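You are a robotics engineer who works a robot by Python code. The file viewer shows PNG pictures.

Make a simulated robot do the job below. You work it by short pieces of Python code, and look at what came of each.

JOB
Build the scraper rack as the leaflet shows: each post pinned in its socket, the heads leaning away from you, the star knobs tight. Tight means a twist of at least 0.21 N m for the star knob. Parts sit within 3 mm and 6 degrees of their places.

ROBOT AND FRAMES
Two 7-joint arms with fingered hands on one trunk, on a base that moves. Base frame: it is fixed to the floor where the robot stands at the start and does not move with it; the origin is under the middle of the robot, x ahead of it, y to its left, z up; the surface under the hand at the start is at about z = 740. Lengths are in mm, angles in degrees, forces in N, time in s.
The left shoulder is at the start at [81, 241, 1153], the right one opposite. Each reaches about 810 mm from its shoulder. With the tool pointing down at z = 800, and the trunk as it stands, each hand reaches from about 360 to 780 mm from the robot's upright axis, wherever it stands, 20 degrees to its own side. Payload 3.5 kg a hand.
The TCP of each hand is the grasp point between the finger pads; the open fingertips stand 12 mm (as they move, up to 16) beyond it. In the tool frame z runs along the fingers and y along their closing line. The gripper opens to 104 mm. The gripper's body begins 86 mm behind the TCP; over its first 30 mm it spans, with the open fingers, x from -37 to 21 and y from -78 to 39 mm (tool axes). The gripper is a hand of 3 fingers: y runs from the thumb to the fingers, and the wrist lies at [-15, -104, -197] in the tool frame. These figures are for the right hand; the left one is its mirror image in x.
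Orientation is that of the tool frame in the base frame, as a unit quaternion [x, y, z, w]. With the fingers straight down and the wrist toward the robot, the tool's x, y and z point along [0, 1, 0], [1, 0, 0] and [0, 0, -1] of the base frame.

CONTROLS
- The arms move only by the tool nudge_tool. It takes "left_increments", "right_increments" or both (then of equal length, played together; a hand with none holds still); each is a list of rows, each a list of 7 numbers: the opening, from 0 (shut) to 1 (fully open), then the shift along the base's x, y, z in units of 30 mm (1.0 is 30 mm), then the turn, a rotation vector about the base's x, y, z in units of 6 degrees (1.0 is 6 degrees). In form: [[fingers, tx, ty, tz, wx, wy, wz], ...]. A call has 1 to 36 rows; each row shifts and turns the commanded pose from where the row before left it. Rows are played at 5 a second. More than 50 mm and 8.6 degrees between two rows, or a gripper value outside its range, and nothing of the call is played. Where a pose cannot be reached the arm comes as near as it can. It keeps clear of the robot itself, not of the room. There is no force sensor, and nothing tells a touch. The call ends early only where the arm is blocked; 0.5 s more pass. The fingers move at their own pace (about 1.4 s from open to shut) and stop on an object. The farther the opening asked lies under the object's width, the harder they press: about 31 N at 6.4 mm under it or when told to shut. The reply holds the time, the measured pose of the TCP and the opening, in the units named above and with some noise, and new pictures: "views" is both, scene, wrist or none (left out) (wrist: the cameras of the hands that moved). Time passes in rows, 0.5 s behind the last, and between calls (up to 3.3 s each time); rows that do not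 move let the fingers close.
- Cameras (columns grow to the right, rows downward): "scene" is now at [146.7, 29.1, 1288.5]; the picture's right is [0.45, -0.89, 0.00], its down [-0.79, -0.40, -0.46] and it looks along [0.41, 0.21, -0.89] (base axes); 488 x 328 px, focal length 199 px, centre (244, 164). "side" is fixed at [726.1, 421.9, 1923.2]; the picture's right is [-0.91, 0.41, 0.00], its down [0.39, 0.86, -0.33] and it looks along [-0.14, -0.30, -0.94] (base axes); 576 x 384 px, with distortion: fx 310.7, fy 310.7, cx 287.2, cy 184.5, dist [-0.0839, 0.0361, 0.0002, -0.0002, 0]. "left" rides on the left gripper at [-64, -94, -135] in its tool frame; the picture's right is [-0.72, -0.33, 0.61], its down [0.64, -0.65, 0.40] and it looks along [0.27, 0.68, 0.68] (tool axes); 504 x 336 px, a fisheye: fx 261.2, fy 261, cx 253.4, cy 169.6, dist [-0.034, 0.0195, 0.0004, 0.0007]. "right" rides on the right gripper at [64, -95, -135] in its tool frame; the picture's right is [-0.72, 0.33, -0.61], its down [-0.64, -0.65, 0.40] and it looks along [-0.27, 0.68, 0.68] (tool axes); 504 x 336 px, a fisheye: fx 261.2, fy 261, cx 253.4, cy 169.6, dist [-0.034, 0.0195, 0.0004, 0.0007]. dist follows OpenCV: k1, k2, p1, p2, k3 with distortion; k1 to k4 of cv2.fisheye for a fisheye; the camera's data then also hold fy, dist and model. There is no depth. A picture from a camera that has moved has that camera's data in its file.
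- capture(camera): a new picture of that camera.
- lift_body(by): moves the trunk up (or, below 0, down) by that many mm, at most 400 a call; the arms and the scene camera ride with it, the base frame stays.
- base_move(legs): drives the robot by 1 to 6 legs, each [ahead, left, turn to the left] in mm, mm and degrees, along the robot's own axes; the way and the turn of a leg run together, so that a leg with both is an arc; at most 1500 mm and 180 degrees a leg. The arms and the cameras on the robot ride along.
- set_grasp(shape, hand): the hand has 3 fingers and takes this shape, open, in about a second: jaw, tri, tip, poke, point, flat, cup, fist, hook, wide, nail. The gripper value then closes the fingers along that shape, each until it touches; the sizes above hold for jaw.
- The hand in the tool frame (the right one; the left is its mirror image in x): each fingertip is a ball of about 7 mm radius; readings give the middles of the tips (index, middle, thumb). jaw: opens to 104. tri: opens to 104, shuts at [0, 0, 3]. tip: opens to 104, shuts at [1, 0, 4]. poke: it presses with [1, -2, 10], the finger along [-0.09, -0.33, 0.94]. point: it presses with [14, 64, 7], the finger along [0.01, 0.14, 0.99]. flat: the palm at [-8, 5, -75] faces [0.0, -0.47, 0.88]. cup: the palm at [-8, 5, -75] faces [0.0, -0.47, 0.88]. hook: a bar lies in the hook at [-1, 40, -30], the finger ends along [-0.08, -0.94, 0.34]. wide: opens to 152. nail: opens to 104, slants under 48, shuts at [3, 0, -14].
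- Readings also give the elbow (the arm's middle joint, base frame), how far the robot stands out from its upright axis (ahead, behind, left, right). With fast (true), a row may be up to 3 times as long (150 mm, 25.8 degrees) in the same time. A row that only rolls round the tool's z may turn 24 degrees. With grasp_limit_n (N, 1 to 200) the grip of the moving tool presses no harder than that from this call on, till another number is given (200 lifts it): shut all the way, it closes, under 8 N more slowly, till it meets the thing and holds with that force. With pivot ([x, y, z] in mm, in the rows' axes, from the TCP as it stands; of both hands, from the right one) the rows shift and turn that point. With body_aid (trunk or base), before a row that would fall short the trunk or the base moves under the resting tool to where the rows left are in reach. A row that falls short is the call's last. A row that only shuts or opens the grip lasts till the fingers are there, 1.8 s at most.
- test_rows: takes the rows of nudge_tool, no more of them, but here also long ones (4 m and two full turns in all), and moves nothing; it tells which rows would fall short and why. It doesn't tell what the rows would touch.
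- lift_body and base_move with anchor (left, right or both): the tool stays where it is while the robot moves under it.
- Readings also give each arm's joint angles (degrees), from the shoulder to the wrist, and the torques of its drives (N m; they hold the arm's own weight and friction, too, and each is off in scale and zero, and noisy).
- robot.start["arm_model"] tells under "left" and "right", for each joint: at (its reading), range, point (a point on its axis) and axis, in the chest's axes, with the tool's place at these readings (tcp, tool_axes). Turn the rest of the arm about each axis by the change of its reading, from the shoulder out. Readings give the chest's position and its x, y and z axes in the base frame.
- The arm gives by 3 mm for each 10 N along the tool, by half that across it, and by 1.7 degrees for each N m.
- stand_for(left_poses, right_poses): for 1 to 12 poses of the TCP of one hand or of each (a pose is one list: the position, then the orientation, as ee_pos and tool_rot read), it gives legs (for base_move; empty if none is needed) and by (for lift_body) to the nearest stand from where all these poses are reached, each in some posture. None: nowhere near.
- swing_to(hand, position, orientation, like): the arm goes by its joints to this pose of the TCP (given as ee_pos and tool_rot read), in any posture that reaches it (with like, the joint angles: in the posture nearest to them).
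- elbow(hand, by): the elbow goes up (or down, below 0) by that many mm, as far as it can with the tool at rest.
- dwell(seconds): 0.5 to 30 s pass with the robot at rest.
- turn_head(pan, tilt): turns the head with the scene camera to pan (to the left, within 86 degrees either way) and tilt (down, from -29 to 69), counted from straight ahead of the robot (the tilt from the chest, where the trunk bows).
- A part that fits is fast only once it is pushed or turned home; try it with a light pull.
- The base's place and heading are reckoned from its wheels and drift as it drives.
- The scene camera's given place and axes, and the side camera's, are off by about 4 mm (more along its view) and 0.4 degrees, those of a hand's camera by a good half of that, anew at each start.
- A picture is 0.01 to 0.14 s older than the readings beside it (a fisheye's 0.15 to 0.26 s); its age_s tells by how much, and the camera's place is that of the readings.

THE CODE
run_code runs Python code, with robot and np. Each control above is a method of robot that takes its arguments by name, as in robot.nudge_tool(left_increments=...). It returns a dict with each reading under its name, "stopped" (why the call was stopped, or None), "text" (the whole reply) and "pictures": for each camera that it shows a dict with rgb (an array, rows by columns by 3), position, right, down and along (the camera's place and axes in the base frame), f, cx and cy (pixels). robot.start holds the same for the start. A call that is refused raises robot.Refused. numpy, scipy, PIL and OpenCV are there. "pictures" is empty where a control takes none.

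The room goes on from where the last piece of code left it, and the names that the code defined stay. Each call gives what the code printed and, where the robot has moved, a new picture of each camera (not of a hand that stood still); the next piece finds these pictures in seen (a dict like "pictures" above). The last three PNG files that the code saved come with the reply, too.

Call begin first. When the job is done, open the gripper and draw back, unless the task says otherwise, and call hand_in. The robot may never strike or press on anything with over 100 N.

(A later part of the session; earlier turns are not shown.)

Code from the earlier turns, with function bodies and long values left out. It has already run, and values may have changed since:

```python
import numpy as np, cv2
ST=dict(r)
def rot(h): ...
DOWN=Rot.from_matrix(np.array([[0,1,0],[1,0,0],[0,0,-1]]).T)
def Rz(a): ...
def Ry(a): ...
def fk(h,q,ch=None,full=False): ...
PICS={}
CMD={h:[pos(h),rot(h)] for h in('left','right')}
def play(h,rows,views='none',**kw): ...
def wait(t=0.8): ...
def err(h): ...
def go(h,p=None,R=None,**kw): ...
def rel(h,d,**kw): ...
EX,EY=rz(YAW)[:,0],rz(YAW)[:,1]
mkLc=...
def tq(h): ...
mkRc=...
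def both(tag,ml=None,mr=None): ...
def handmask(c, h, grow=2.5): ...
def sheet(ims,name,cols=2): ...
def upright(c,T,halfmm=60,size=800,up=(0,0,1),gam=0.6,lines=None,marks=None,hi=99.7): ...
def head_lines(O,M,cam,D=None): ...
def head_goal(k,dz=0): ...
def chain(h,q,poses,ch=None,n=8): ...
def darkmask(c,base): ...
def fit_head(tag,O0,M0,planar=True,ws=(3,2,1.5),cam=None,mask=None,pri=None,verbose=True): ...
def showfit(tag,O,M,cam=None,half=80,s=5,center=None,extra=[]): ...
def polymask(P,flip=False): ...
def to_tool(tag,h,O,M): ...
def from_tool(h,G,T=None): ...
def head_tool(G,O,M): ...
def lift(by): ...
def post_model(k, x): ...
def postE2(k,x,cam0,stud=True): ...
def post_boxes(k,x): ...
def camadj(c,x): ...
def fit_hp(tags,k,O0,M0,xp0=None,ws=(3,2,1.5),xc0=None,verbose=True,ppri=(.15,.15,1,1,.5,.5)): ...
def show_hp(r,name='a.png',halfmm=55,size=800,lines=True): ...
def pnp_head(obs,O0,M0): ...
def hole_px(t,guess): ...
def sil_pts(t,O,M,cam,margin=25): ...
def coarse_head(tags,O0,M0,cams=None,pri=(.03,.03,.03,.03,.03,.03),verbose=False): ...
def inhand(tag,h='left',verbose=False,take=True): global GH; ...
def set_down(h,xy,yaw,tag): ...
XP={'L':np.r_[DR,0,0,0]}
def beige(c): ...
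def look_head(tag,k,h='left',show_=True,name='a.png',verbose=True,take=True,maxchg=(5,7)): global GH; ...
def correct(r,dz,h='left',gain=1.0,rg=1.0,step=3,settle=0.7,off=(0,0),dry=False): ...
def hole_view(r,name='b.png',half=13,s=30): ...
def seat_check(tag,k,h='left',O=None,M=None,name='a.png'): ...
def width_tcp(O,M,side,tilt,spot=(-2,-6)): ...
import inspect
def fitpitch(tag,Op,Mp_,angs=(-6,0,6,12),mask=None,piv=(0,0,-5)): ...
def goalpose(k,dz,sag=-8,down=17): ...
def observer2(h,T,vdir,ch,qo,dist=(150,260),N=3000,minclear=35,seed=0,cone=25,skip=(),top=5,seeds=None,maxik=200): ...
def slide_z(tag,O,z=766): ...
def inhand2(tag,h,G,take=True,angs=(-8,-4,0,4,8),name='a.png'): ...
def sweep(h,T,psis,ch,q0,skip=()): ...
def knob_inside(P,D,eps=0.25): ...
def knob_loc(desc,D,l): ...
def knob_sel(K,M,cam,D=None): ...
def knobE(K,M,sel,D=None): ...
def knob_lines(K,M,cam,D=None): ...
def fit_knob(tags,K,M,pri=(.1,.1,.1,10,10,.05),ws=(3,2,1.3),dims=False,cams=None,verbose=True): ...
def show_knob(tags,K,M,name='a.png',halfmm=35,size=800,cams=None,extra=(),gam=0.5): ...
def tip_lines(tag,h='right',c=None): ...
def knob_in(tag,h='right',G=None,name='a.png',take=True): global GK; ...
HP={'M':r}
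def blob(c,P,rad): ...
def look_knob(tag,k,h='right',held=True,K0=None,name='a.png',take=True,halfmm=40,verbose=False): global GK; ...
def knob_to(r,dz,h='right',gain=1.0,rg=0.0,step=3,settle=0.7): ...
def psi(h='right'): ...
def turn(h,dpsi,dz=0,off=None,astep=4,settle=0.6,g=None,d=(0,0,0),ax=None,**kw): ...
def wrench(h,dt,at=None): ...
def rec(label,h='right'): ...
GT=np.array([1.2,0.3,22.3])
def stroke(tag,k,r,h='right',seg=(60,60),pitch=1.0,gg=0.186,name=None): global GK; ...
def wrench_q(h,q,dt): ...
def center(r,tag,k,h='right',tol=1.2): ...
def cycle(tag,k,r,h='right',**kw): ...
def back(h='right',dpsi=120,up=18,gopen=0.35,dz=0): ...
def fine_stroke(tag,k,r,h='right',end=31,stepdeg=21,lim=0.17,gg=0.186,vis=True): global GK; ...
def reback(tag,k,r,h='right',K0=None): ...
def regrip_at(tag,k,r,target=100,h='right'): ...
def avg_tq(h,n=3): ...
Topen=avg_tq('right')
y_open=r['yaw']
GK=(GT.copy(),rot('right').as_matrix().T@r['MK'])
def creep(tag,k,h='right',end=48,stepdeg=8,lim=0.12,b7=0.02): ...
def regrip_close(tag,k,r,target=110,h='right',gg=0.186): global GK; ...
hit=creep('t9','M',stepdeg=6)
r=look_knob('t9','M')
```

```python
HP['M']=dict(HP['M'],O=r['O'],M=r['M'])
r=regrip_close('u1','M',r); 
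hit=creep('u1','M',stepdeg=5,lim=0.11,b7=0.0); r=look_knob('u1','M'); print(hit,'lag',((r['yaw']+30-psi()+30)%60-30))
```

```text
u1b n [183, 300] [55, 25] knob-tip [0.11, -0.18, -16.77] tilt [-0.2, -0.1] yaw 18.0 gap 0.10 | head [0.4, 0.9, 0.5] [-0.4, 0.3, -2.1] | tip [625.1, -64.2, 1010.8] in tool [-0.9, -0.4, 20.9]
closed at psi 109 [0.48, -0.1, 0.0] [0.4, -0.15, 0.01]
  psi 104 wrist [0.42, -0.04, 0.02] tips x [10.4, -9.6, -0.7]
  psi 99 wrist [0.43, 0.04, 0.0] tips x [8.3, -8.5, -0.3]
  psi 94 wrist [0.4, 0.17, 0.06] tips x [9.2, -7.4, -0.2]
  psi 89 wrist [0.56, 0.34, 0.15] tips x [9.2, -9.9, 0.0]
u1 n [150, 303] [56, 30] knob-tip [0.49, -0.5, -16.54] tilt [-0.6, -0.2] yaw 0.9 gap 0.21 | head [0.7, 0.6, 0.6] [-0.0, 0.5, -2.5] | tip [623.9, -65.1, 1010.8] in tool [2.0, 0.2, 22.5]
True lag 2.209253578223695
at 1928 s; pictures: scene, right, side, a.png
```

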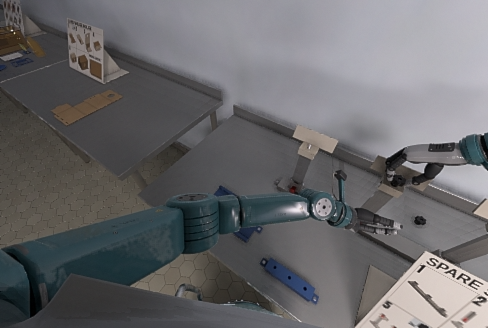

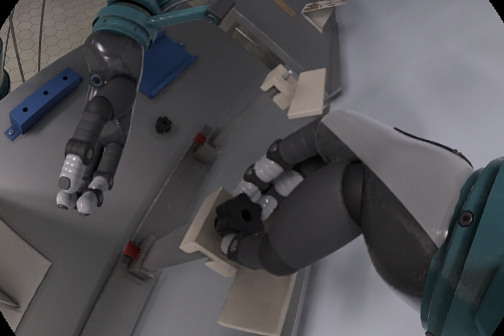

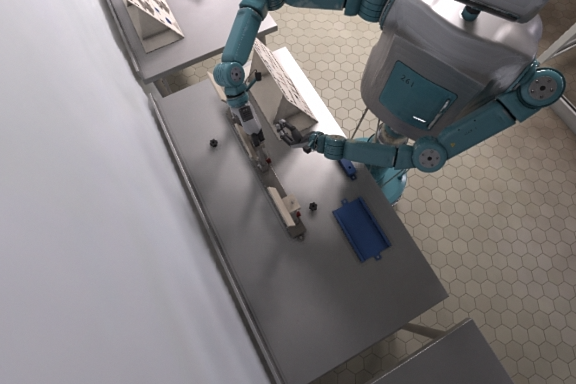

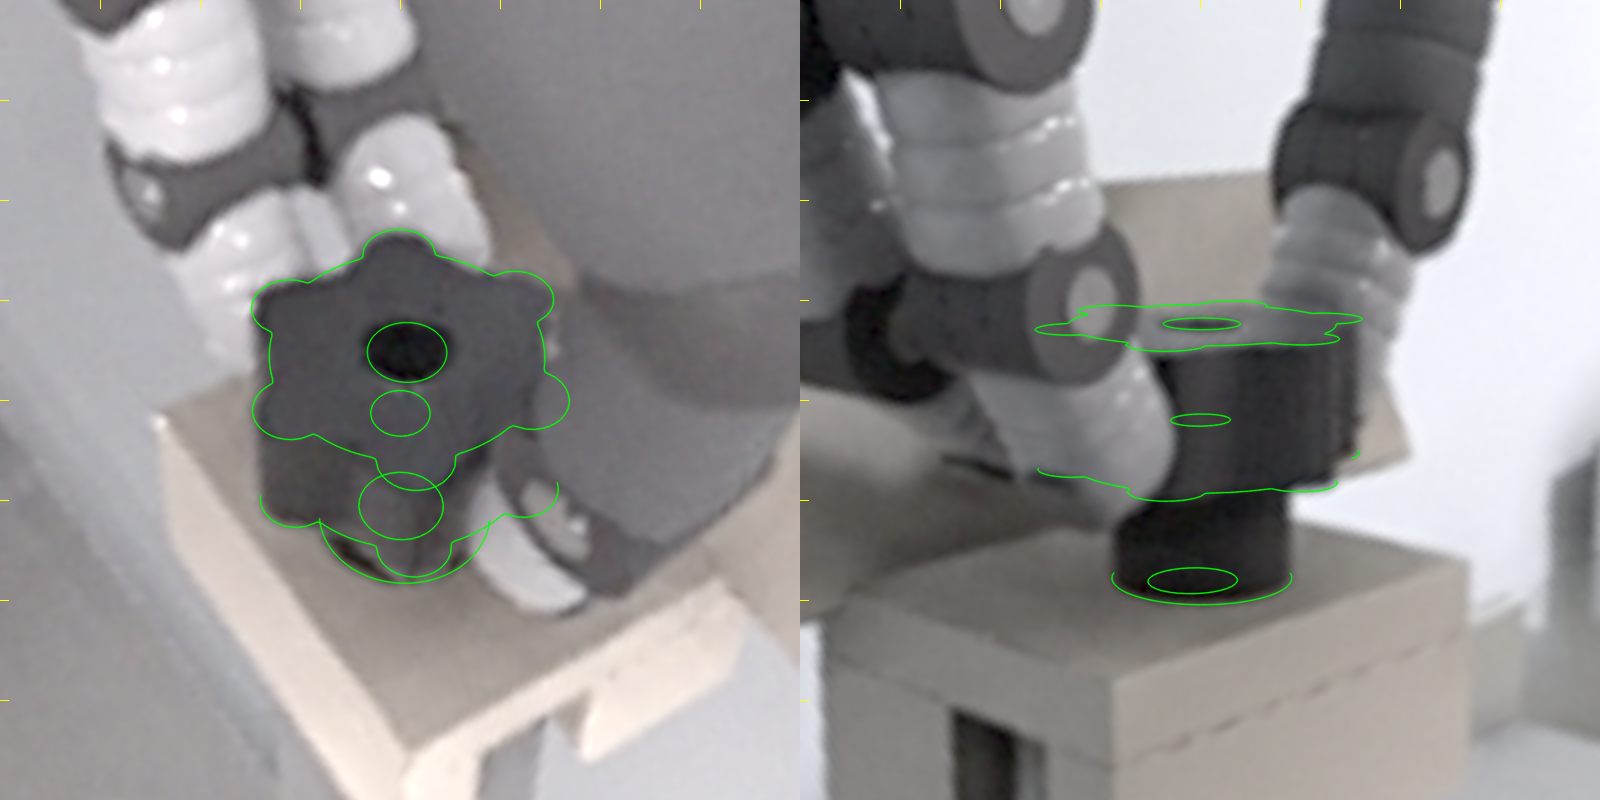

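```python
def tighten(tag,k,r,h='right',goal=0.33,stepdeg=3,nmax=10,b7=0.0,end=50):
    yprev=r['yaw']; tot=0
    for i in range(nmax):
        if psi(h)-stepdeg<end: break
        turn(h,-stepdeg,astep=1.5,settle=0.5); T=avg_tq(h,2).mean(0); r=look_knob('%s%d'%(tag,i),k,h,name=None); d=(r['yaw']-yprev+30)%60-30; yprev=r['yaw']; tot+=d
        print('  >> psi %.1f J7 %.2f'%(psi(h),T[6]),T[4:6].round(2).tolist(),'knob %.1f tot %.1f'%(d,tot),'tips',ST[h+'_fingertips'],'err',err(h)[1])
        if T[6]-b7>goal: break
    return r
r=tighten('u2','M',r)
```

```text
u20 n [156, 305] [57, 32] knob-tip [0.17, -0.26, -16.08] tilt [0.0, -0.0] yaw 57.6 gap 0.07 | head [0.6, 0.7, 1.2] [-0.2, 0.4, -2.3] | tip [624.5, -65.0, 1010.8] in tool [3.1, 0.7, 22.3]
  >> psi 85.7 J7 0.11 [0.62, 0.47] knob -3.3 tot -3.3 tips [[9.2, 18.8, 4.3], [-8.6, 16.4, 4.0], [0.4, -20.3, 2.4]] err [-0.1  0.1  0.2]
u21 n [146, 305] [58, 34] knob-tip [0.14, -0.31, -16.43] tilt [-0.1, 0.2] yaw 55.3 gap 0.08 | head [0.5, 0.8, 0.9] [-0.3, 0.3, -2.4] | tip [624.6, -65.2, 1010.8] in tool [2.8, 0.3, 22.4]
  >> psi 82.7 J7 0.10 [0.55, 0.48] knob -2.3 tot -5.6 tips [[9.2, 18.8, 4.3], [-8.6, 16.4, 4.0], [0.4, -20.3, 2.4]] err [-0.1  0.2  0.1]
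u22 n [148, 300] [58, 36] knob-tip [0.18, -0.34, -16.77] tilt [-0.2, -0.1] yaw 52.7 gap 0.04 | head [0.6, 0.7, 0.5] [-0.2, 0.3, -2.5] | tip [624.4, -64.8, 1010.8] in tool [2.8, 0.4, 22.5]
  >> psi 79.7 J7 0.11 [0.48, 0.55] knob -2.6 tot -8.2 tips [[9.2, 18.8, 4.3], [-8.6, 16.4, 4.0], [-1.4, -19.8, 2.3]] err [-0.1  0.3  0.1]
u23 n [141, 297] [58, 35] knob-tip [0.07, -0.11, -16.53] tilt [-0.1, -0.3] yaw 50.0 gap 0.01 | head [0.5, 0.7, 0.8] [-0.2, 0.4, -2.6] | tip [623.0, -62.8, 1010.8] in tool [2.5, 0.3, 22.5]
  >> psi 76.7 J7 0.11 [0.46, 0.64] knob -2.7 tot -10.8 tips [[8.7, 18.6, 3.5], [-9.1, 17.1, 3.5], [-0.8, -19.1, 2.1]] err [-0.2  0.1  0.1]
u24 n [145, 302] [58, 37] knob-tip [0.19, -0.24, -17.15] tilt [-0.3, -0.2] yaw 47.4 gap -0.00 | head [0.5, 0.7, 0.2] [-0.2, 0.2, -2.7] | tip [622.7, -63.2, 1010.8] in tool [2.1, 0.6, 22.6]
  >> psi 73.7 J7 0.09 [0.38, 0.65] knob -2.6 tot -13.5 tips [[8.8, 18.8, 4.1], [-9.1, 17.1, 3.5], [-0.8, -20.5, 3.4]] err [0.  0.4 0.2]
u25 n [133, 303] [57, 40] knob-tip [0.19, -0.23, -16.79] tilt [-0.4, -0.2] yaw 44.6 gap 0.10 | head [0.6, 0.6, 0.5] [-0.2, 0.3, -2.7] | tip [623.8, -63.9, 1010.9] in tool [2.8, 0.3, 23.7]
  >> psi 70.7 J7 0.14 [0.34, 0.72] knob -2.8 tot -16.3 tips [[9.5, 19.2, 3.8], [-9.1, 17.1, 3.5], [0.1, -19.7, 3.0]] err [ 0.   0.3 -0. ]
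u26 n [134, 300] [59, 41] knob-tip [0.13, -0.25, -16.74] tilt [-0.2, -0.1] yaw 41.9 gap -0.01 | head [0.5, 0.7, 0.6] [-0.2, 0.3, -2.7] | tip [623.9, -64.2, 1010.8] in tool [3.2, 0.4, 23.9]
  >> psi 67.7 J7 0.11 [0.28, 0.68] knob -2.7 tot -19.0 tips [[8.7, 19.6, 4.4], [-9.1, 17.1, 3.5], [0.1, -19.7, 3.0]] err [0.  0.2 0.1]
u27 n [86, 295] [64, 32] knob-tip [-0.8, -0.31, -16.91] tilt [-1.1, -1.2] yaw 40.9 gap 0.25 | head [1.2, 0.1, 0.2] [-0.2, -0.2, -2.7] | tip [622.5, -62.8, 1010.9] in tool [2.6, -0.1, 22.9]
  >> psi 64.7 J7 0.14 [0.24, 0.82] knob -1.0 tot -20.0 tips [[10.6, 18.5, 5.4], [-9.1, 17.1, 3.5], [0.1, -19.7, 3.0]] err [-0.1  0.2  0.3]
u28 n [140, 302] [60, 40] knob-tip [-0.25, 0.21, -16.82] tilt [-0.3, -0.1] yaw 37.5 gap -0.03 | head [0.2, 1.1, 0.6] [-0.3, 0.2, -2.7] | tip [623.2, -64.0, 1010.8] in tool [2.8, 0.4, 23.2]
  >> psi 61.7 J7 0.14 [0.17, 0.84] knob -3.4 tot -23.4 tips [[10.6, 18.5, 5.4], [-9.1, 17.1, 3.5], [0.1, -19.7, 3.0]] err [-0.1  0.3 -0. ]
u29 n [144, 297] [59, 37] knob-tip [-0.18, 0.17, -16.84] tilt [-0.2, -0.0] yaw 35.2 gap 0.01 | head [0.2, 1.0, 0.5] [-0.3, 0.3, -2.7] | tip [623.6, -63.2, 1010.8] in tool [2.7, -0.5, 23.2]
  >> psi 58.7 J7 0.14 [0.12, 0.9] knob -2.3 tot -25.7 tips [[10.6, 18.5, 5.4], [-9.1, 17.1, 3.5], [-1.6, -20.4, 3.7]] err [ 0.2 -0.   0.2]
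at 1947 s; pictures: scene, right, side
```

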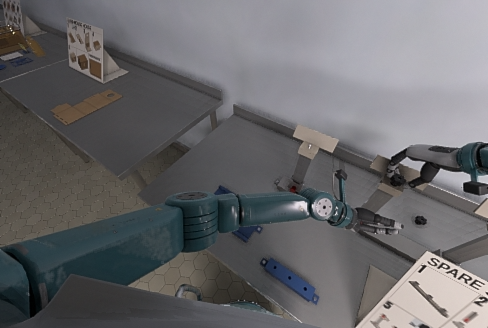

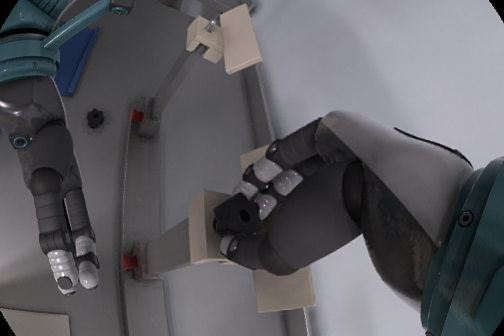

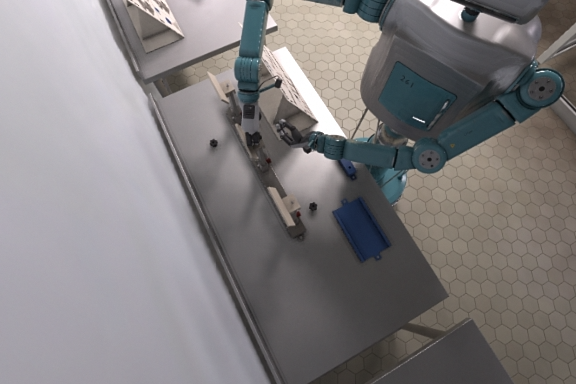

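```python
HP['M']=dict(HP['M'],O=r['O'],M=r['M']); BIAS=np.array([-0.3,0,0])
r=regrip_close('u3','M',r,target=120,gg=0.13); print(ST['right_fingertips'],ST['right_gripper_width'])
r=look_knob('u3','M',name=None)
r=tighten('u4','M',r,stepdeg=5,nmax=12)
r=look_knob('u5','M')
```

```text
u3b n [193, 307] [59, 31] knob-tip [0.39, -0.23, -16.74] tilt [0.3, -1.2] yaw 35.8 gap -0.14 | head [0.6, 0.7, 0.8] [-0.6, 0.1, -2.7] | tip [623.1, -63.8, 1010.9] in tool [2.1, 1.4, 22.2]
closed at psi 125 [0.5, -0.24, -0.01] [0.8, -0.34, 0.05]
[[9.1, 20.5, 4.2], [-8.0, 19.2, 3.0], [0.1, -17.3, 1.1]] 22.9
u3 n [198, 313] [56, 32] knob-tip [0.02, 0.13, -16.84] tilt [0.2, -0.9] yaw 37.0 gap -0.14 | head [0.2, 1.1, 0.7] [-0.5, 0.0, -2.1] | tip [621.6, -63.5, 1011.0] in tool [2.5, 1.2, 21.8]
u40 n [200, 299] [55, 29] knob-tip [0.62, -0.54, -16.86] tilt [-0.3, -1.0] yaw 35.4 gap -0.09 | head [0.7, 0.4, 0.6] [-0.5, -0.0, -2.9] | tip [621.3, -62.3, 1010.9] in tool [1.4, 0.9, 20.9]
  >> psi 120.1 J7 0.10 [0.92, -0.18] knob -1.6 tot -1.6 tips [[9.7, 20.2, 4.1], [-8.0, 19.2, 3.0], [-0.9, -16.9, 2.1]] err [-0.1 -0.1  0.3]
u41 n [205, 301] [57, 34] knob-tip [0.32, -0.25, -16.44] tilt [0.2, -0.7] yaw 30.3 gap -0.11 | head [0.4, 0.8, 1.0] [-0.6, 0.2, -2.8] | tip [622.3, -63.0, 1010.9] in tool [2.2, 1.4, 22.0]
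  >> psi 115.1 J7 0.19 [0.9, 0.02] knob -5.1 tot -6.7 tips [[8.9, 20.5, 4.0], [-8.0, 19.2, 3.0], [-0.1, -17.9, 1.6]] err [-0.2  0.1  0.4]
u42 n [195, 295] [57, 28] knob-tip [0.05, -0.02, -16.87] tilt [0.1, -1.0] yaw 22.2 gap -0.06 | head [0.2, 0.8, 0.5] [-0.6, -0.1, -2.8] | tip [621.6, -63.0, 1011.0] in tool [1.8, 2.6, 22.2]
  >> psi 110.1 J7 0.15 [0.78, 0.16] knob -8.1 tot -14.8 tips [[10.1, 20.5, 4.0], [-9.2, 16.7, 4.0], [-0.1, -17.9, 1.6]] err [-0.2  0.1  0.4]
u43 n [183, 291] [58, 29] knob-tip [0.44, -0.51, -16.89] tilt [-0.5, -0.5] yaw 19.6 gap 0.09 | head [0.6, 0.6, 0.4] [-0.2, 0.5, -2.9] | tip [621.9, -62.0, 1010.9] in tool [2.0, 2.1, 21.8]
  >> psi 105.1 J7 0.17 [0.74, 0.32] knob -2.6 tot -17.4 tips [[8.6, 20.8, 4.4], [-8.9, 17.9, 3.4], [0.2, -17.3, 2.0]] err [-0.1 -0.   0.6]
u44 n [161, 292] [58, 28] knob-tip [0.04, -0.1, -16.7] tilt [-0.6, -0.5] yaw 15.1 gap 0.08 | head [0.3, 0.9, 0.6] [-0.4, 0.3, -2.7] | tip [622.4, -61.3, 1010.8] in tool [1.6, 1.6, 21.7]
  >> psi 100.1 J7 0.21 [0.76, 0.55] knob -4.5 tot -21.9 tips [[8.6, 20.8, 4.4], [-8.9, 17.9, 3.4], [0.4, -18.5, 2.2]] err [-0.2 -0.   0.6]
u45 n [149, 301] [58, 31] knob-tip [0.32, -0.38, -16.62] tilt [-0.6, 0.2] yaw 12.7 gap 0.23 | head [0.5, 0.7, 0.5] [-0.1, 0.5, -2.8] | tip [622.7, -61.5, 1010.9] in tool [2.6, 1.6, 22.6]
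  >> psi 95.1 J7 0.27 [0.7, 0.63] knob -2.4 tot -24.3 tips [[8.6, 20.8, 4.4], [-8.9, 17.9, 3.4], [-1.5, -18.3, 1.9]] err [-0.1  0.3  0.7]
u46 n [139, 294] [48, 32] knob-tip [0.17, -0.18, -16.47] tilt [-0.7, -0.8] yaw 12.4 gap 0.06 | head [0.5, 0.7, 0.8] [-0.3, 0.3, -2.6] | tip [624.1, -61.2, 1010.8] in tool [0.5, 1.5, 21.9]
  >> psi 90.1 J7 0.30 [0.78, 0.85] knob -0.4 tot -24.7 tips [[9.3, 18.8, 3.2], [-8.9, 19.2, 3.5], [-0.1, -17.5, 3.1]] err [-0.3  0.1  0.6]
u47 n [147, 290] [51, 36] knob-tip [0.16, -0.11, -16.43] tilt [-0.2, -0.5] yaw 14.2 gap 0.09 | head [0.5, 0.7, 0.8] [-0.2, 0.4, -2.5] | tip [624.8, -60.9, 1010.8] in tool [-0.7, 1.8, 22.4]
  >> psi 85.1 J7 0.32 [0.64, 1.05] knob 1.9 tot -22.8 tips [[8.1, 18.4, 2.4], [-8.9, 19.2, 3.5], [-2.4, -18.4, 2.3]] err [-0.4  0.2  0.8]
u48 n [141, 297] [49, 34] knob-tip [0.09, -0.04, -16.76] tilt [-0.1, -0.1] yaw 15.1 gap 0.11 | head [0.4, 0.8, 0.5] [-0.3, 0.3, -2.5] | tip [625.0, -61.4, 1010.8] in tool [-2.1, 2.5, 22.0]
  >> psi 80.1 J7 0.40 [0.5, 1.28] knob 0.8 tot -22.0 tips [[9.3, 19.0, 2.8], [-9.6, 20.5, 3.4], [-2.2, -17.3, 1.8]] err [-0.1  0.3  1.1]
u5 n [147, 300] [49, 34] knob-tip [0.09, -0.07, -16.75] tilt [-0.1, -0.1] yaw 15.0 gap 0.09 | head [0.4, 0.8, 0.5] [-0.2, 0.3, -2.5] | tip [624.9, -61.4, 1010.8] in tool [-2.0, 2.5, 22.0]
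at 1978 s; pictures: scene, right, side, a.png
```

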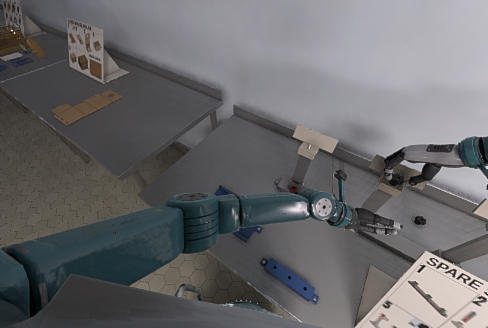

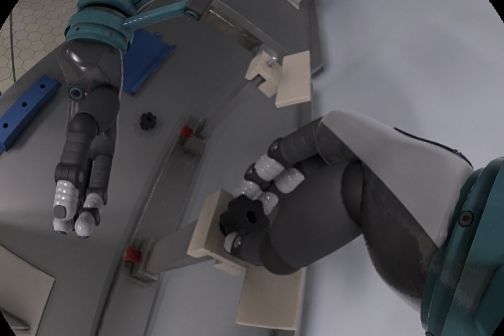

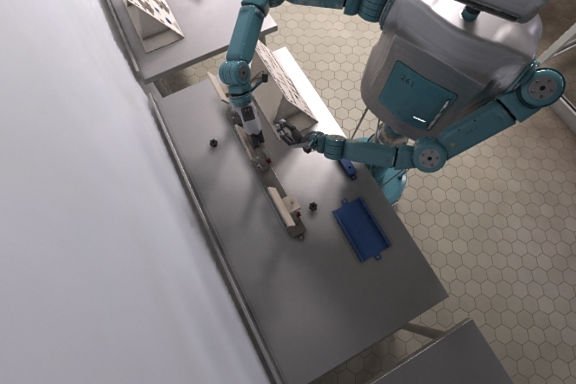

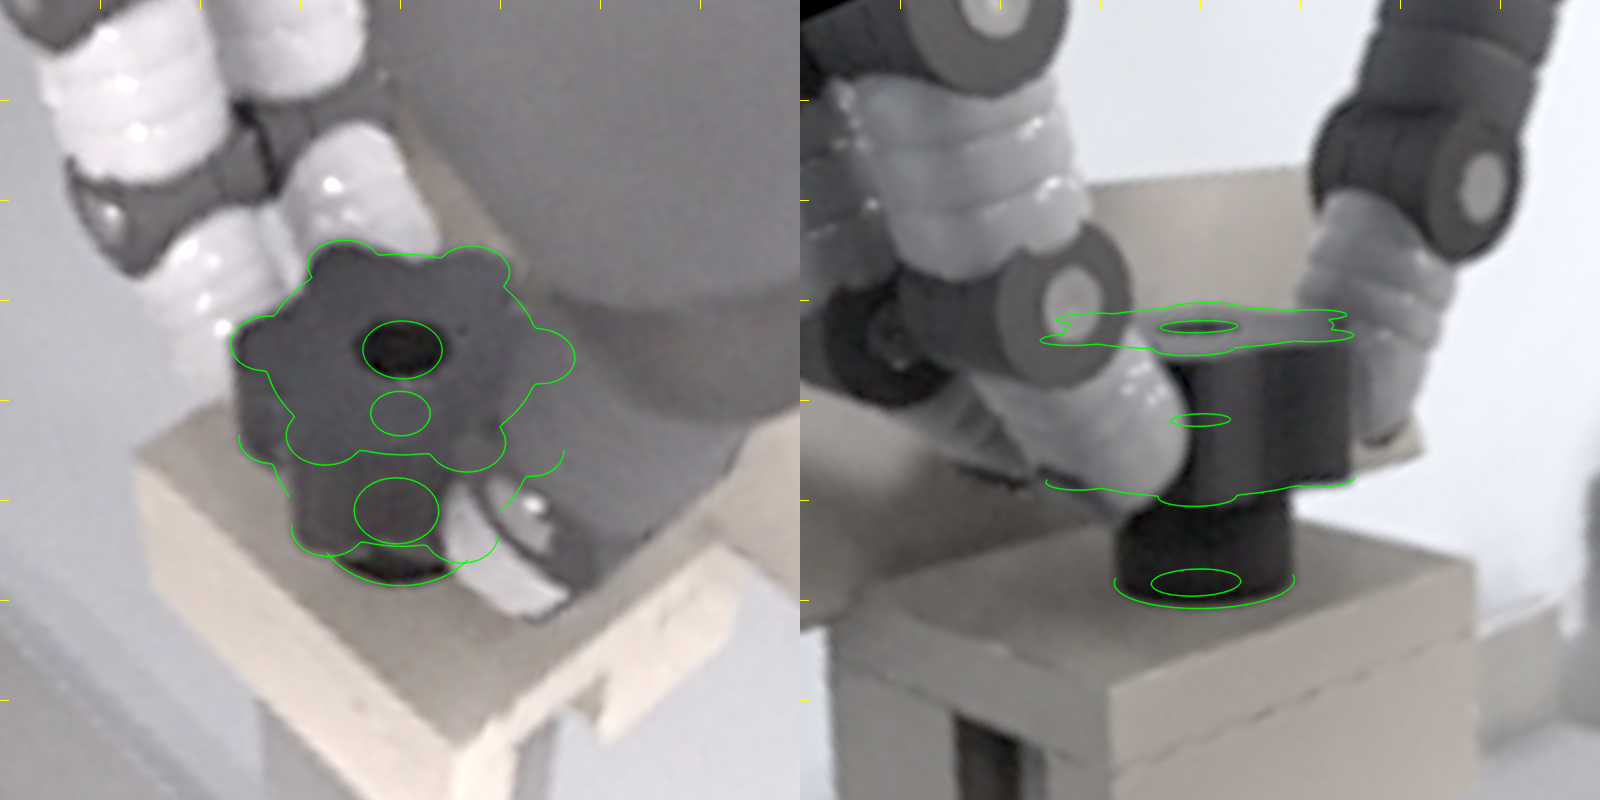

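```python
def meas_release(h='right',n=5):
    Th=avg_tq(h,n); Rh=rot(h); q=np.array(ST[h+'_joint angles']); play(h,[[0.30,0,0,0,0,0,0]]*2); wait(0.8); To=avg_tq(h,n); dt=Th.mean(0)-To.mean(0)
    P,M,pts,axs=fk(h,q,None,True); print('dt',dt.round(2).tolist(),'sd',To.std(0).round(2).tolist()); print('wrench',wrench_q(h,q,dt).round(2).tolist(),'spring back',(rot(h)*Rh.inv()).as_rotvec(degrees=True).round(2).tolist()); return dt,q
dt,q=meas_release()
r=look_knob('u6','M',held=False,K0=(r['K'],r['MK']))
```

```text
dt [2.58, 0.31, 2.71, -1.31, 0.17, 1.01, 0.43] sd [0.16, 0.04, 0.1, 0.1, 0.01, 0.01, 0.01]
wrench [-2.59, -0.59, -4.87, 0.13, -0.0, 0.58] spring back [0.11, -0.0, -0.92]
u6 n [154, 298] [52, 42] knob-tip [0.25, -0.21, -16.6] tilt [-0.2, 0.5] yaw 15.3 gap 0.13 | head [0.5, 0.8, 0.6] [-0.3, 0.4, -2.3] | tip [623.4, -62.9, 1010.9] in tool [0.4, -1.1, 24.5]
at 1984 s; pictures: scene, right, side, a.png
```

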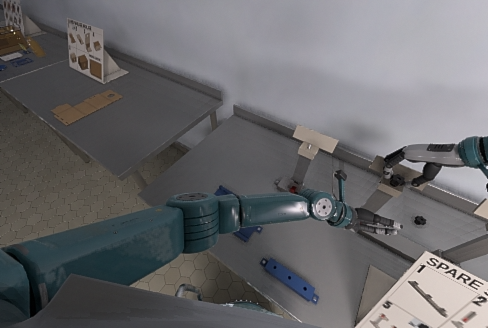

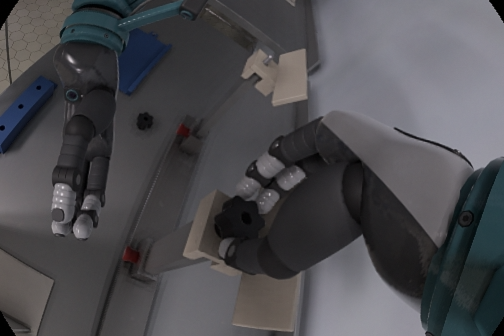

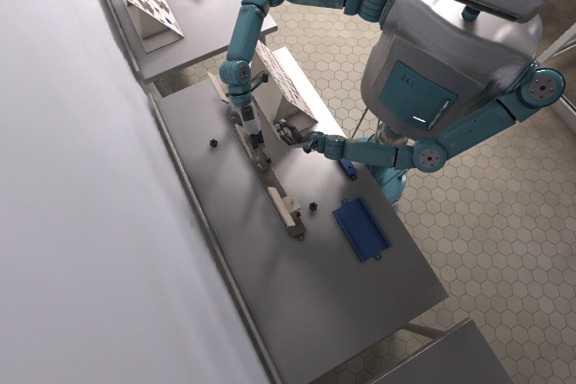

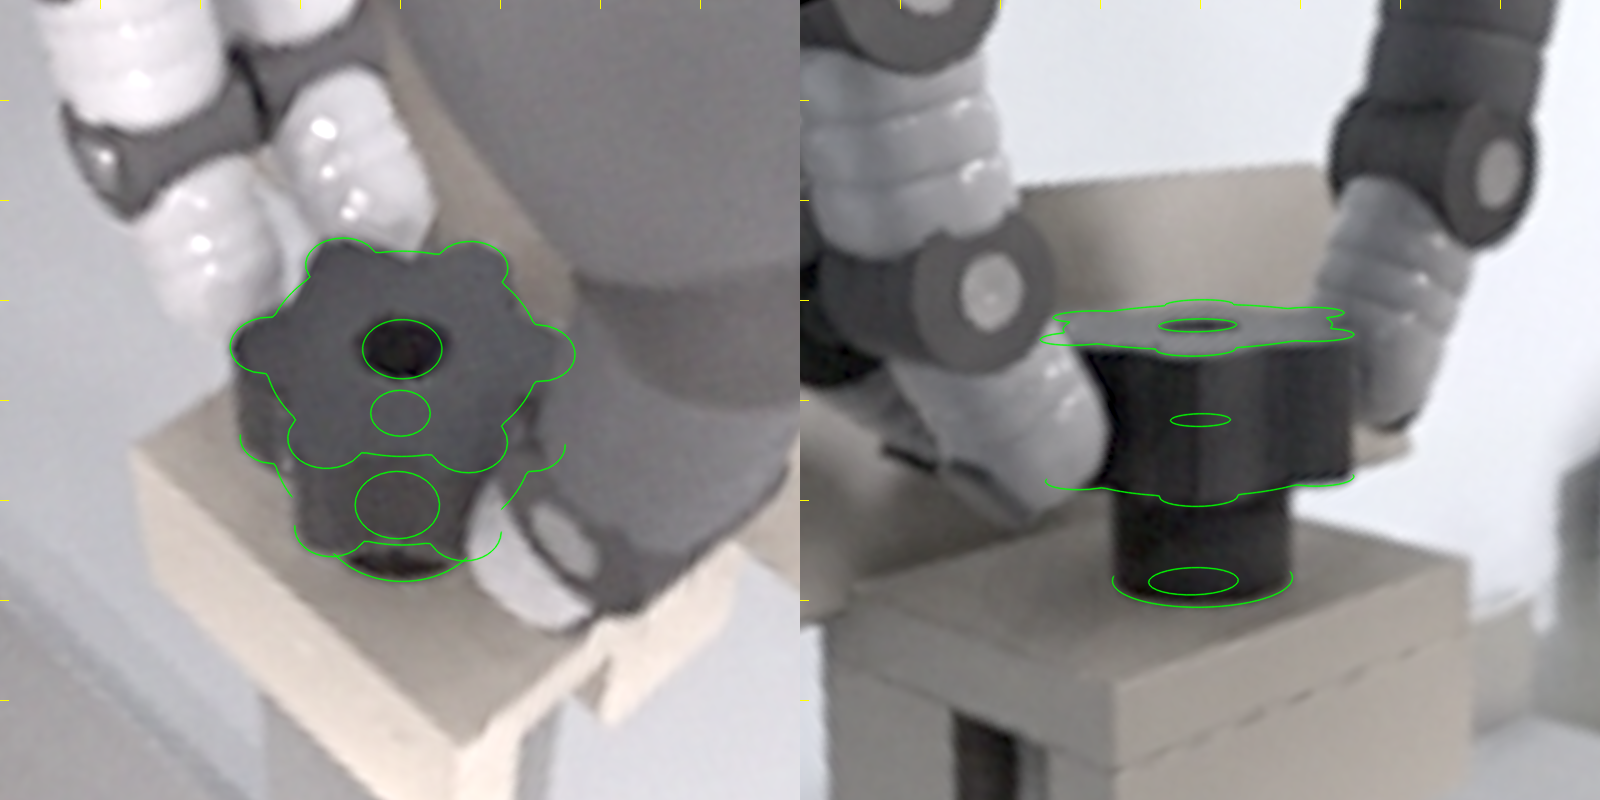

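```python
go('right',CMD['right'][0]+[0,0,25],step=6,g=0.33); go('right',CMD['right'][0]+[-10,0,45],step=12)
HP['M']=dict(HP['M'],O=r['O'],M=r['M']); KFIN={'M':(r['K'],r['MK'])}
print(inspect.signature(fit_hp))
both('u7'); PICS['u7l']['mask']=mkLc|blob(PICS['u7l'],r['K']+[0,0,15],19); PICS['u7r']['mask']=mkRc|(handmask(PICS['u7r'],'right')>0)|blob(PICS['u7r'],r['K']+[0,0,15],19)
r2=fit_hp(['u7r','u7l'],'M',r['O'],r['M'],xp0=XP['M'],ws=(3,2,1.3)); print(r2['xp'],r2['top'])
def rack_overlay(t,k,r,half=170,size=900):
    c=r['cams'][t]; L=head_lines(r['O'],r['M'],c['position'])+[np.array([e[0],e[1]]) for e in postE2(k,r['xp'],c['position'],stud=False)]
    return upright(c,r['top']-[0,0,90],halfmm=half,size=size,lines=L,gam=0.7)[0]
sheet([rack_overlay('u7l','M',r2),rack_overlay('u7r','M',r2,half=90)],'a.png')
```

```text
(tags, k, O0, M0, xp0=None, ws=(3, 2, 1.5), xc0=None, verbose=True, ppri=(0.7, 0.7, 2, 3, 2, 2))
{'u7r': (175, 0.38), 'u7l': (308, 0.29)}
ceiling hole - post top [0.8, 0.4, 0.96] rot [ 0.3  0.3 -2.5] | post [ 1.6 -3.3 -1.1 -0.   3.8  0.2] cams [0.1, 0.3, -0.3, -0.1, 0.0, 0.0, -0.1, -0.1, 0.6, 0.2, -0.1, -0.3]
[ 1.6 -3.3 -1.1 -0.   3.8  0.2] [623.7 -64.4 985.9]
at 1989 s; pictures: scene, right, side, a.png
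```

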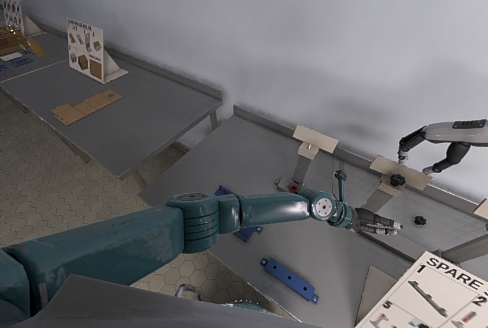

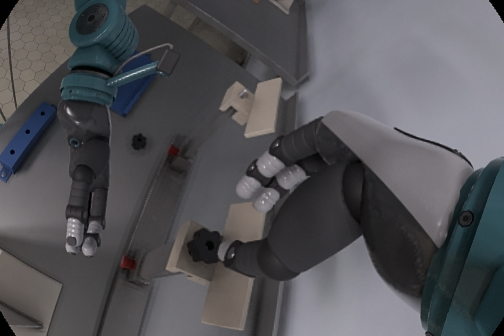

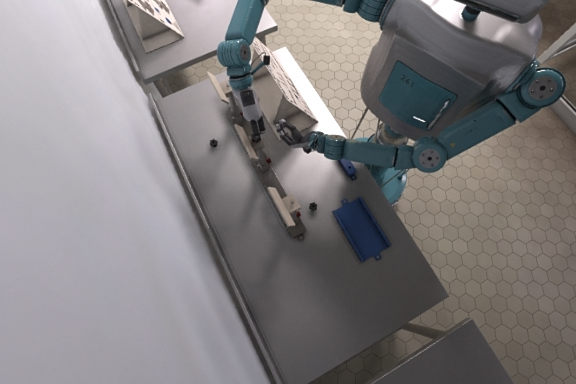

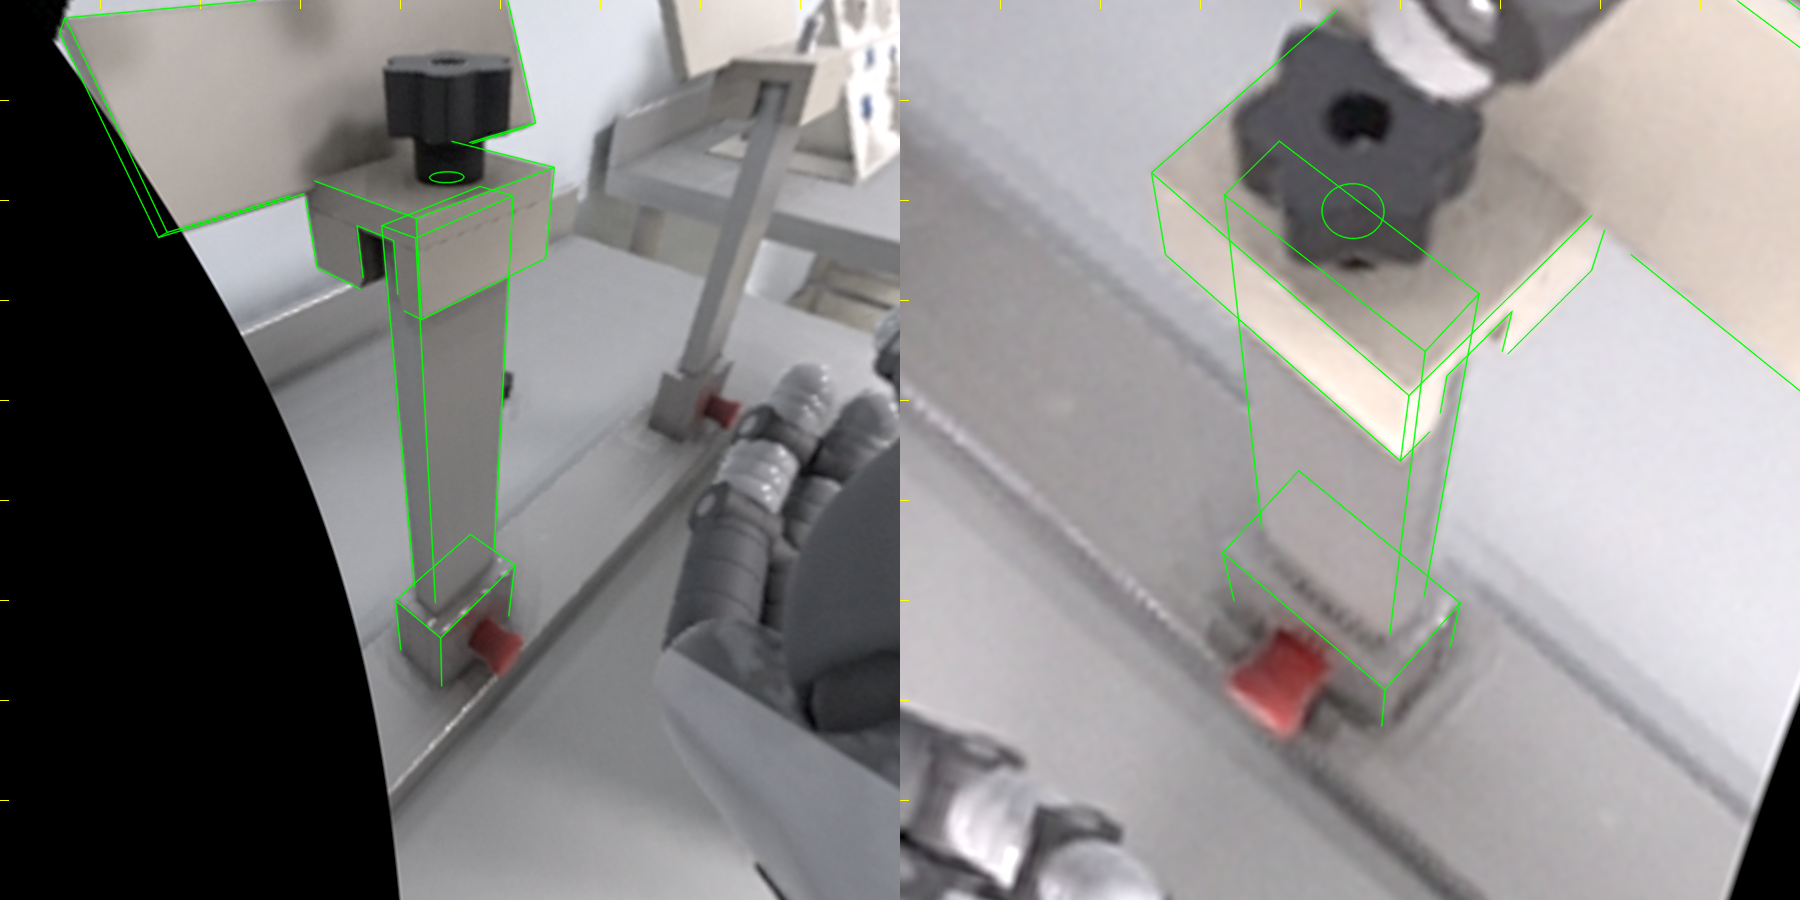

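```python
def leanfit(tags,k,O,M,xp0):
    r_=fit_hp(tags,k,O,M,xp0=np.array(xp0,float),ws=(2.5,1.8,1.3),verbose=False,ppri=(.2,.2,2,1,.1,.1)); print(tags,'socket',r_['xp'][:4].round(1).tolist(),'lean',r_['xp'][4:].round(1).tolist(),'top',r_['top'].round(1).tolist(),'head',np.round(r_['d'],1).tolist(),np.round(r_['rv'],1).tolist()); return r_
for tg,k,xp in ((['m1l','m1r'],'M',[-2.5,3.8,-.9,-.3,0,0]),):
    pass
C,Ms,top,Mp=post_model('M',np.array([-2,3.8,-.9,-.3,0,0])); O_=top+Mp[:,2]*8.5
leanfit(['m9l','m9r'],'M',O_,Mp@Ry(4).as_matrix(),[-2,3.8,-.9,-.3,0,0])
leanfit(['m72l','m72r'],'M',O_,Mp@Ry(-1.5).as_matrix(),[-2,3.8,-.9,-.3,0,0])
C,Ms,top,Mp=post_model('M',XP['M']); O_=top+Mp[:,2]*8.5
leanfit(['s1r','s1l'],'M',O_,Mp@Ry(4).as_matrix(),XP['M'])
leanfit(['u7r','u7l'],'M',r2['O'],r2['M'],r2['xp'])
C,Ms,top,Mp=post_model('R',XP['R']); O_=top+Mp[:,2]*8.5
_=leanfit(['r6r','r6l'],'R',O_,Mp@Ry(4).as_matrix(),XP['R'])
```

```text
['m9l', 'm9r'] socket [-1.8, 5.2, -0.9, 0.9] lean [-0.0, -0.2] top [616.5, -56.5, 986.1] head [-1.2, -2.5, 2.1] [-0.3, 3.9, -1.2]
['m72l', 'm72r'] socket [-0.5, 3.4, -0.9, -0.2] lean [-1.6, 0.4] top [616.2, -57.8, 986.1] head [0.4, 0.7, 1.3] [-0.5, -1.6, -0.5]
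['s1r', 's1l'] socket [1.0, -3.4, -1.1, 0.1] lean [2.4, 0.4] top [621.6, -64.2, 985.9] head [0.6, -0.1, 0.9] [-0.0, 3.8, -0.7]
['u7r', 'u7l'] socket [1.4, -4.1, -1.1, -0.1] lean [4.1, 0.5] top [623.8, -64.8, 985.8] head [0.7, 0.5, 0.9] [0.3, 0.2, -2.5]
['r6r', 'r6l'] socket [0.6, -4.5, -1.3, -0.0] lean [1.9, -1.7] top [635.6, -313.1, 985.7] head [-0.4, 0.5, 1.4] [-0.6, 4.0, -0.2]
at 1989 s; pictures: none, as the robot has not moved
```

```python
XP['M']=r2['xp'].copy(); XP['M'][4]=3.0
Kf,Mf=KFIN['M']; ps=105.3; Rg=Rz(ps)*DOWN; pg=Kf-Rg.apply(GT)
go('right',pg+[0,0,25],Rg,step=12,g=0.35); go('right',pg,Rg,step=5)
r=look_knob('v1','M',held=False,K0=KFIN['M'],name=None); BIAS=np.zeros(3); r=center(r,'v1','M'); t0=avg_tq('right',3).mean(0)
play('right',[[0.2,0,0,0,0,0,0]]); wait(0.6); GK=(GT.copy(),rot('right').as_matrix().T@r['MK'])
def topx(tag,k,h='right'):
    r_=look_knob(tag,k,h,name=None); HP[k]=dict(HP[k],O=r_['O'],M=r_['M']); XP[k][4:]=r_['xp'][4:]; return r_
x0=CMD['right'][0].copy()
for i in range(8):
    rel('right',-1.5*EX,step=1.5,free=False,check=False,settle=0.6); w_=wrench('right',tq('right')-t0); r=topx('v2%d'%i,'M'); print('   >>',((CMD['right'][0]-x0)@EX).round(1),w_.round(2).tolist())
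    if w_[0]>2.0: break
```

```text
v1 n [167, 296] [56, 31] knob-tip [0.06, -0.06, -16.61] tilt [-0.4, 0.1] yaw 15.0 gap 0.09 | head [0.3, 1.0, 0.7] [-0.3, 0.5, -2.3] | tip [625.4, -64.0, 1010.8] in tool [-0.8, -0.9, 23.6]
v1c0 n [166, 302] [58, 27] knob-tip [0.37, -0.42, -16.67] tilt [-0.4, -0.2] yaw 15.0 gap 0.07 | head [0.5, 0.8, 0.6] [-0.3, 0.4, -2.3] | tip [624.8, -63.8, 1010.8] in tool [0.8, -0.6, 21.6]
v20 n [179, 308] [57, 30] knob-tip [0.17, -0.1, -16.58] tilt [-0.7, 0.2] yaw 14.4 gap 0.12 | head [0.3, 1.0, 0.7] [-0.4, 0.2, -2.1] | tip [624.3, -64.1, 1010.9] in tool [2.4, -0.5, 22.3]
   >> -1.5 [-0.02, -0.55, -0.59, 0.02, -0.01, -0.03]
v21 n [172, 301] [57, 29] knob-tip [0.09, -0.06, -16.7] tilt [-0.4, 0.7] yaw 14.4 gap 0.14 | head [0.3, 1.0, 0.5] [-0.6, 0.2, -2.1] | tip [622.3, -64.2, 1010.9] in tool [1.5, -0.4, 22.7]
   >> -3.0 [-0.16, -0.65, 0.21, 0.01, -0.06, -0.05]
v22 n [167, 296] [57, 28] knob-tip [0.16, -0.06, -17.0] tilt [-0.5, -0.2] yaw 14.4 gap 0.11 | head [0.4, 0.9, 0.3] [-0.5, 0.3, -2.1] | tip [619.8, -64.6, 1010.9] in tool [1.2, 0.0, 21.9]
   >> -4.5 [0.2, -0.19, -0.42, 0.03, -0.04, -0.01]
v23 n [172, 302] [57, 28] knob-tip [0.0, -0.04, -16.97] tilt [-0.4, 0.0] yaw 14.4 gap 0.06 | head [0.3, 1.0, 0.3] [-0.5, 0.2, -2.2] | tip [618.2, -65.0, 1010.9] in tool [0.6, 0.0, 22.1]
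   >> -6.0 [-0.04, -0.57, -2.45, 0.07, -0.03, -0.03]
v24 n [171, 308] [55, 32] knob-tip [-0.2, 0.22, -16.83] tilt [-0.5, 0.1] yaw 14.8 gap 0.16 | head [0.1, 1.2, 0.4] [-0.3, 0.4, -2.0] | tip [618.1, -63.8, 1011.0] in tool [1.5, 0.3, 23.4]
   >> -7.5 [0.09, -0.45, -2.87, 0.07, -0.04, -0.04]
v25 n [170, 300] [55, 29] knob-tip [-0.04, -0.04, -16.58] tilt [-0.6, -0.2] yaw 14.3 gap 0.19 | head [0.2, 0.9, 0.6] [-0.3, 0.3, -2.4] | tip [616.1, -64.2, 1010.9] in tool [0.7, 0.4, 22.7]
   >> -9.0 [0.88, -0.32, -3.11, 0.1, -0.04, -0.04]
v26 n [170, 297] [55, 29] knob-tip [0.09, -0.1, -16.68] tilt [-0.5, -0.1] yaw 14.3 gap 0.10 | head [0.3, 0.8, 0.6] [-0.4, 0.4, -2.4] | tip [616.0, -64.1, 1010.9] in tool [0.5, 0.1, 22.8]
   >> -10.5 [2.94, -0.2, -0.87, 0.05, -0.04, 0.03]
at 2007 s; pictures: scene, right, side
```

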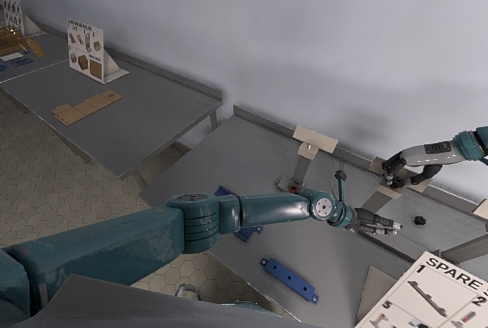

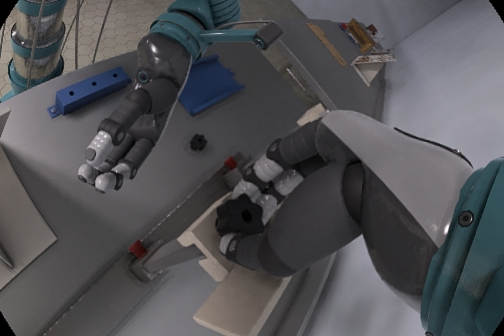

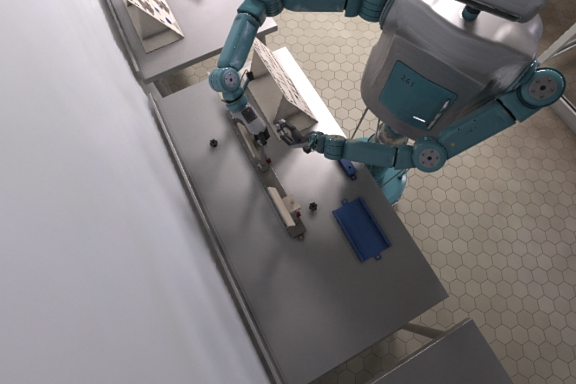

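```python
def set_tip(tag,k,r,goal,h='right',n=4):
    for i in range(n):
        e=goal-r['tip'][0]
        if abs(e)<0.6: break
        rel(h,EX*e*(1.0 if i==0 else 0.7),step=1.5,free=False,check=False,settle=0.6); r=topx('%s%d'%(tag,i),k,h)
    return r
r=set_tip('v3','M',r,620.3)
play('right',[[0.27,0,0,0,0,0,0]]*2); wait(0.4); play('right',[[0.34,0,0,0,0,0,0]]*2); wait(0.8)
r=look_knob('v4','M',held=False,K0=(r['K'],r['MK']),name=None)
go('right',CMD['right'][0]+[0,0,25],step=5); wait(3)
r=look_knob('v5','M',held=False,K0=(r['K'],r['MK']))
```

```text
v30 n [177, 293] [55, 29] knob-tip [0.46, -0.47, -16.79] tilt [-0.8, -0.1] yaw 13.7 gap 0.10 | head [0.6, 0.6, 0.5] [-0.3, 0.4, -2.8] | tip [617.7, -63.7, 1010.9] in tool [1.2, 0.5, 22.2]
v31 n [139, 291] [56, 30] knob-tip [0.38, -0.36, -16.19] tilt [-0.1, 0.6] yaw 13.3 gap -0.02 | head [0.1, 1.0, 1.2] [-0.5, 0.0, -2.9] | tip [620.4, -63.6, 1010.9] in tool [2.3, -0.5, 22.8]
Traceback (most recent call last):
  File "code322", line 8, in <module>
    play('right',[[0.27,0,0,0,0,0,0]]*2); wait(0.4); play('right',[[0.34,0,0,0,0,0,0]]*2); wait(0.8)
                                          ~~~~^^^^^
  File "code30", line 16, in wait
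    def wait(t=0.8): return upd(robot.dwell(seconds=t))
                                ~~~~~~~~~~~^^^^^^^^^^^
Refused: 0.4 is not a number from 0.5 to 30
at 2011 s; pictures: scene, right, side
```

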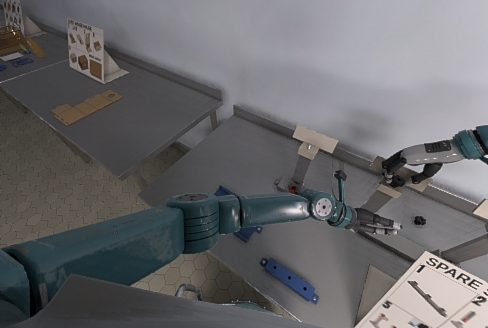

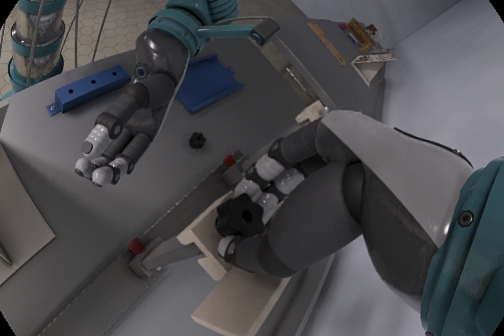

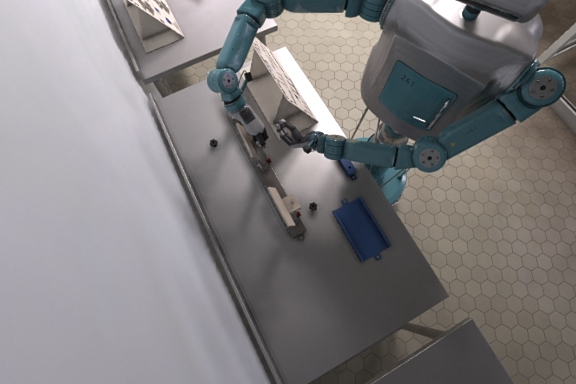

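```python
play('right',[[0.35,0,0,0,0,0,0]]*2); wait(0.8)
r=look_knob('v4','M',held=False,K0=(r['K'],r['MK']),name=None)
go('right',CMD['right'][0]+[0,0,25],step=5); wait(5)
r=look_knob('v5','M',held=False,K0=(r['K'],r['MK']))
```

```text
v4 n [167, 297] [58, 28] knob-tip [0.4, -0.58, -16.59] tilt [-0.5, -0.2] yaw 13.3 gap 0.08 | head [0.6, 0.4, 0.7] [-0.3, 0.5, -2.9] | tip [621.0, -63.7, 1010.9] in tool [2.2, -0.1, 21.2]
v5 n [177, 296] [63, 71] knob-tip [0.38, -0.64, -17.03] tilt [0.0, -0.2] yaw 13.5 gap -0.34 | head [0.6, 0.4, 0.7] [-0.2, 0.3, -3.0] | tip [620.8, -64.0, 1010.9] in tool [1.2, 0.9, 45.8]
at 2020 s; pictures: scene, right, side, a.png
```

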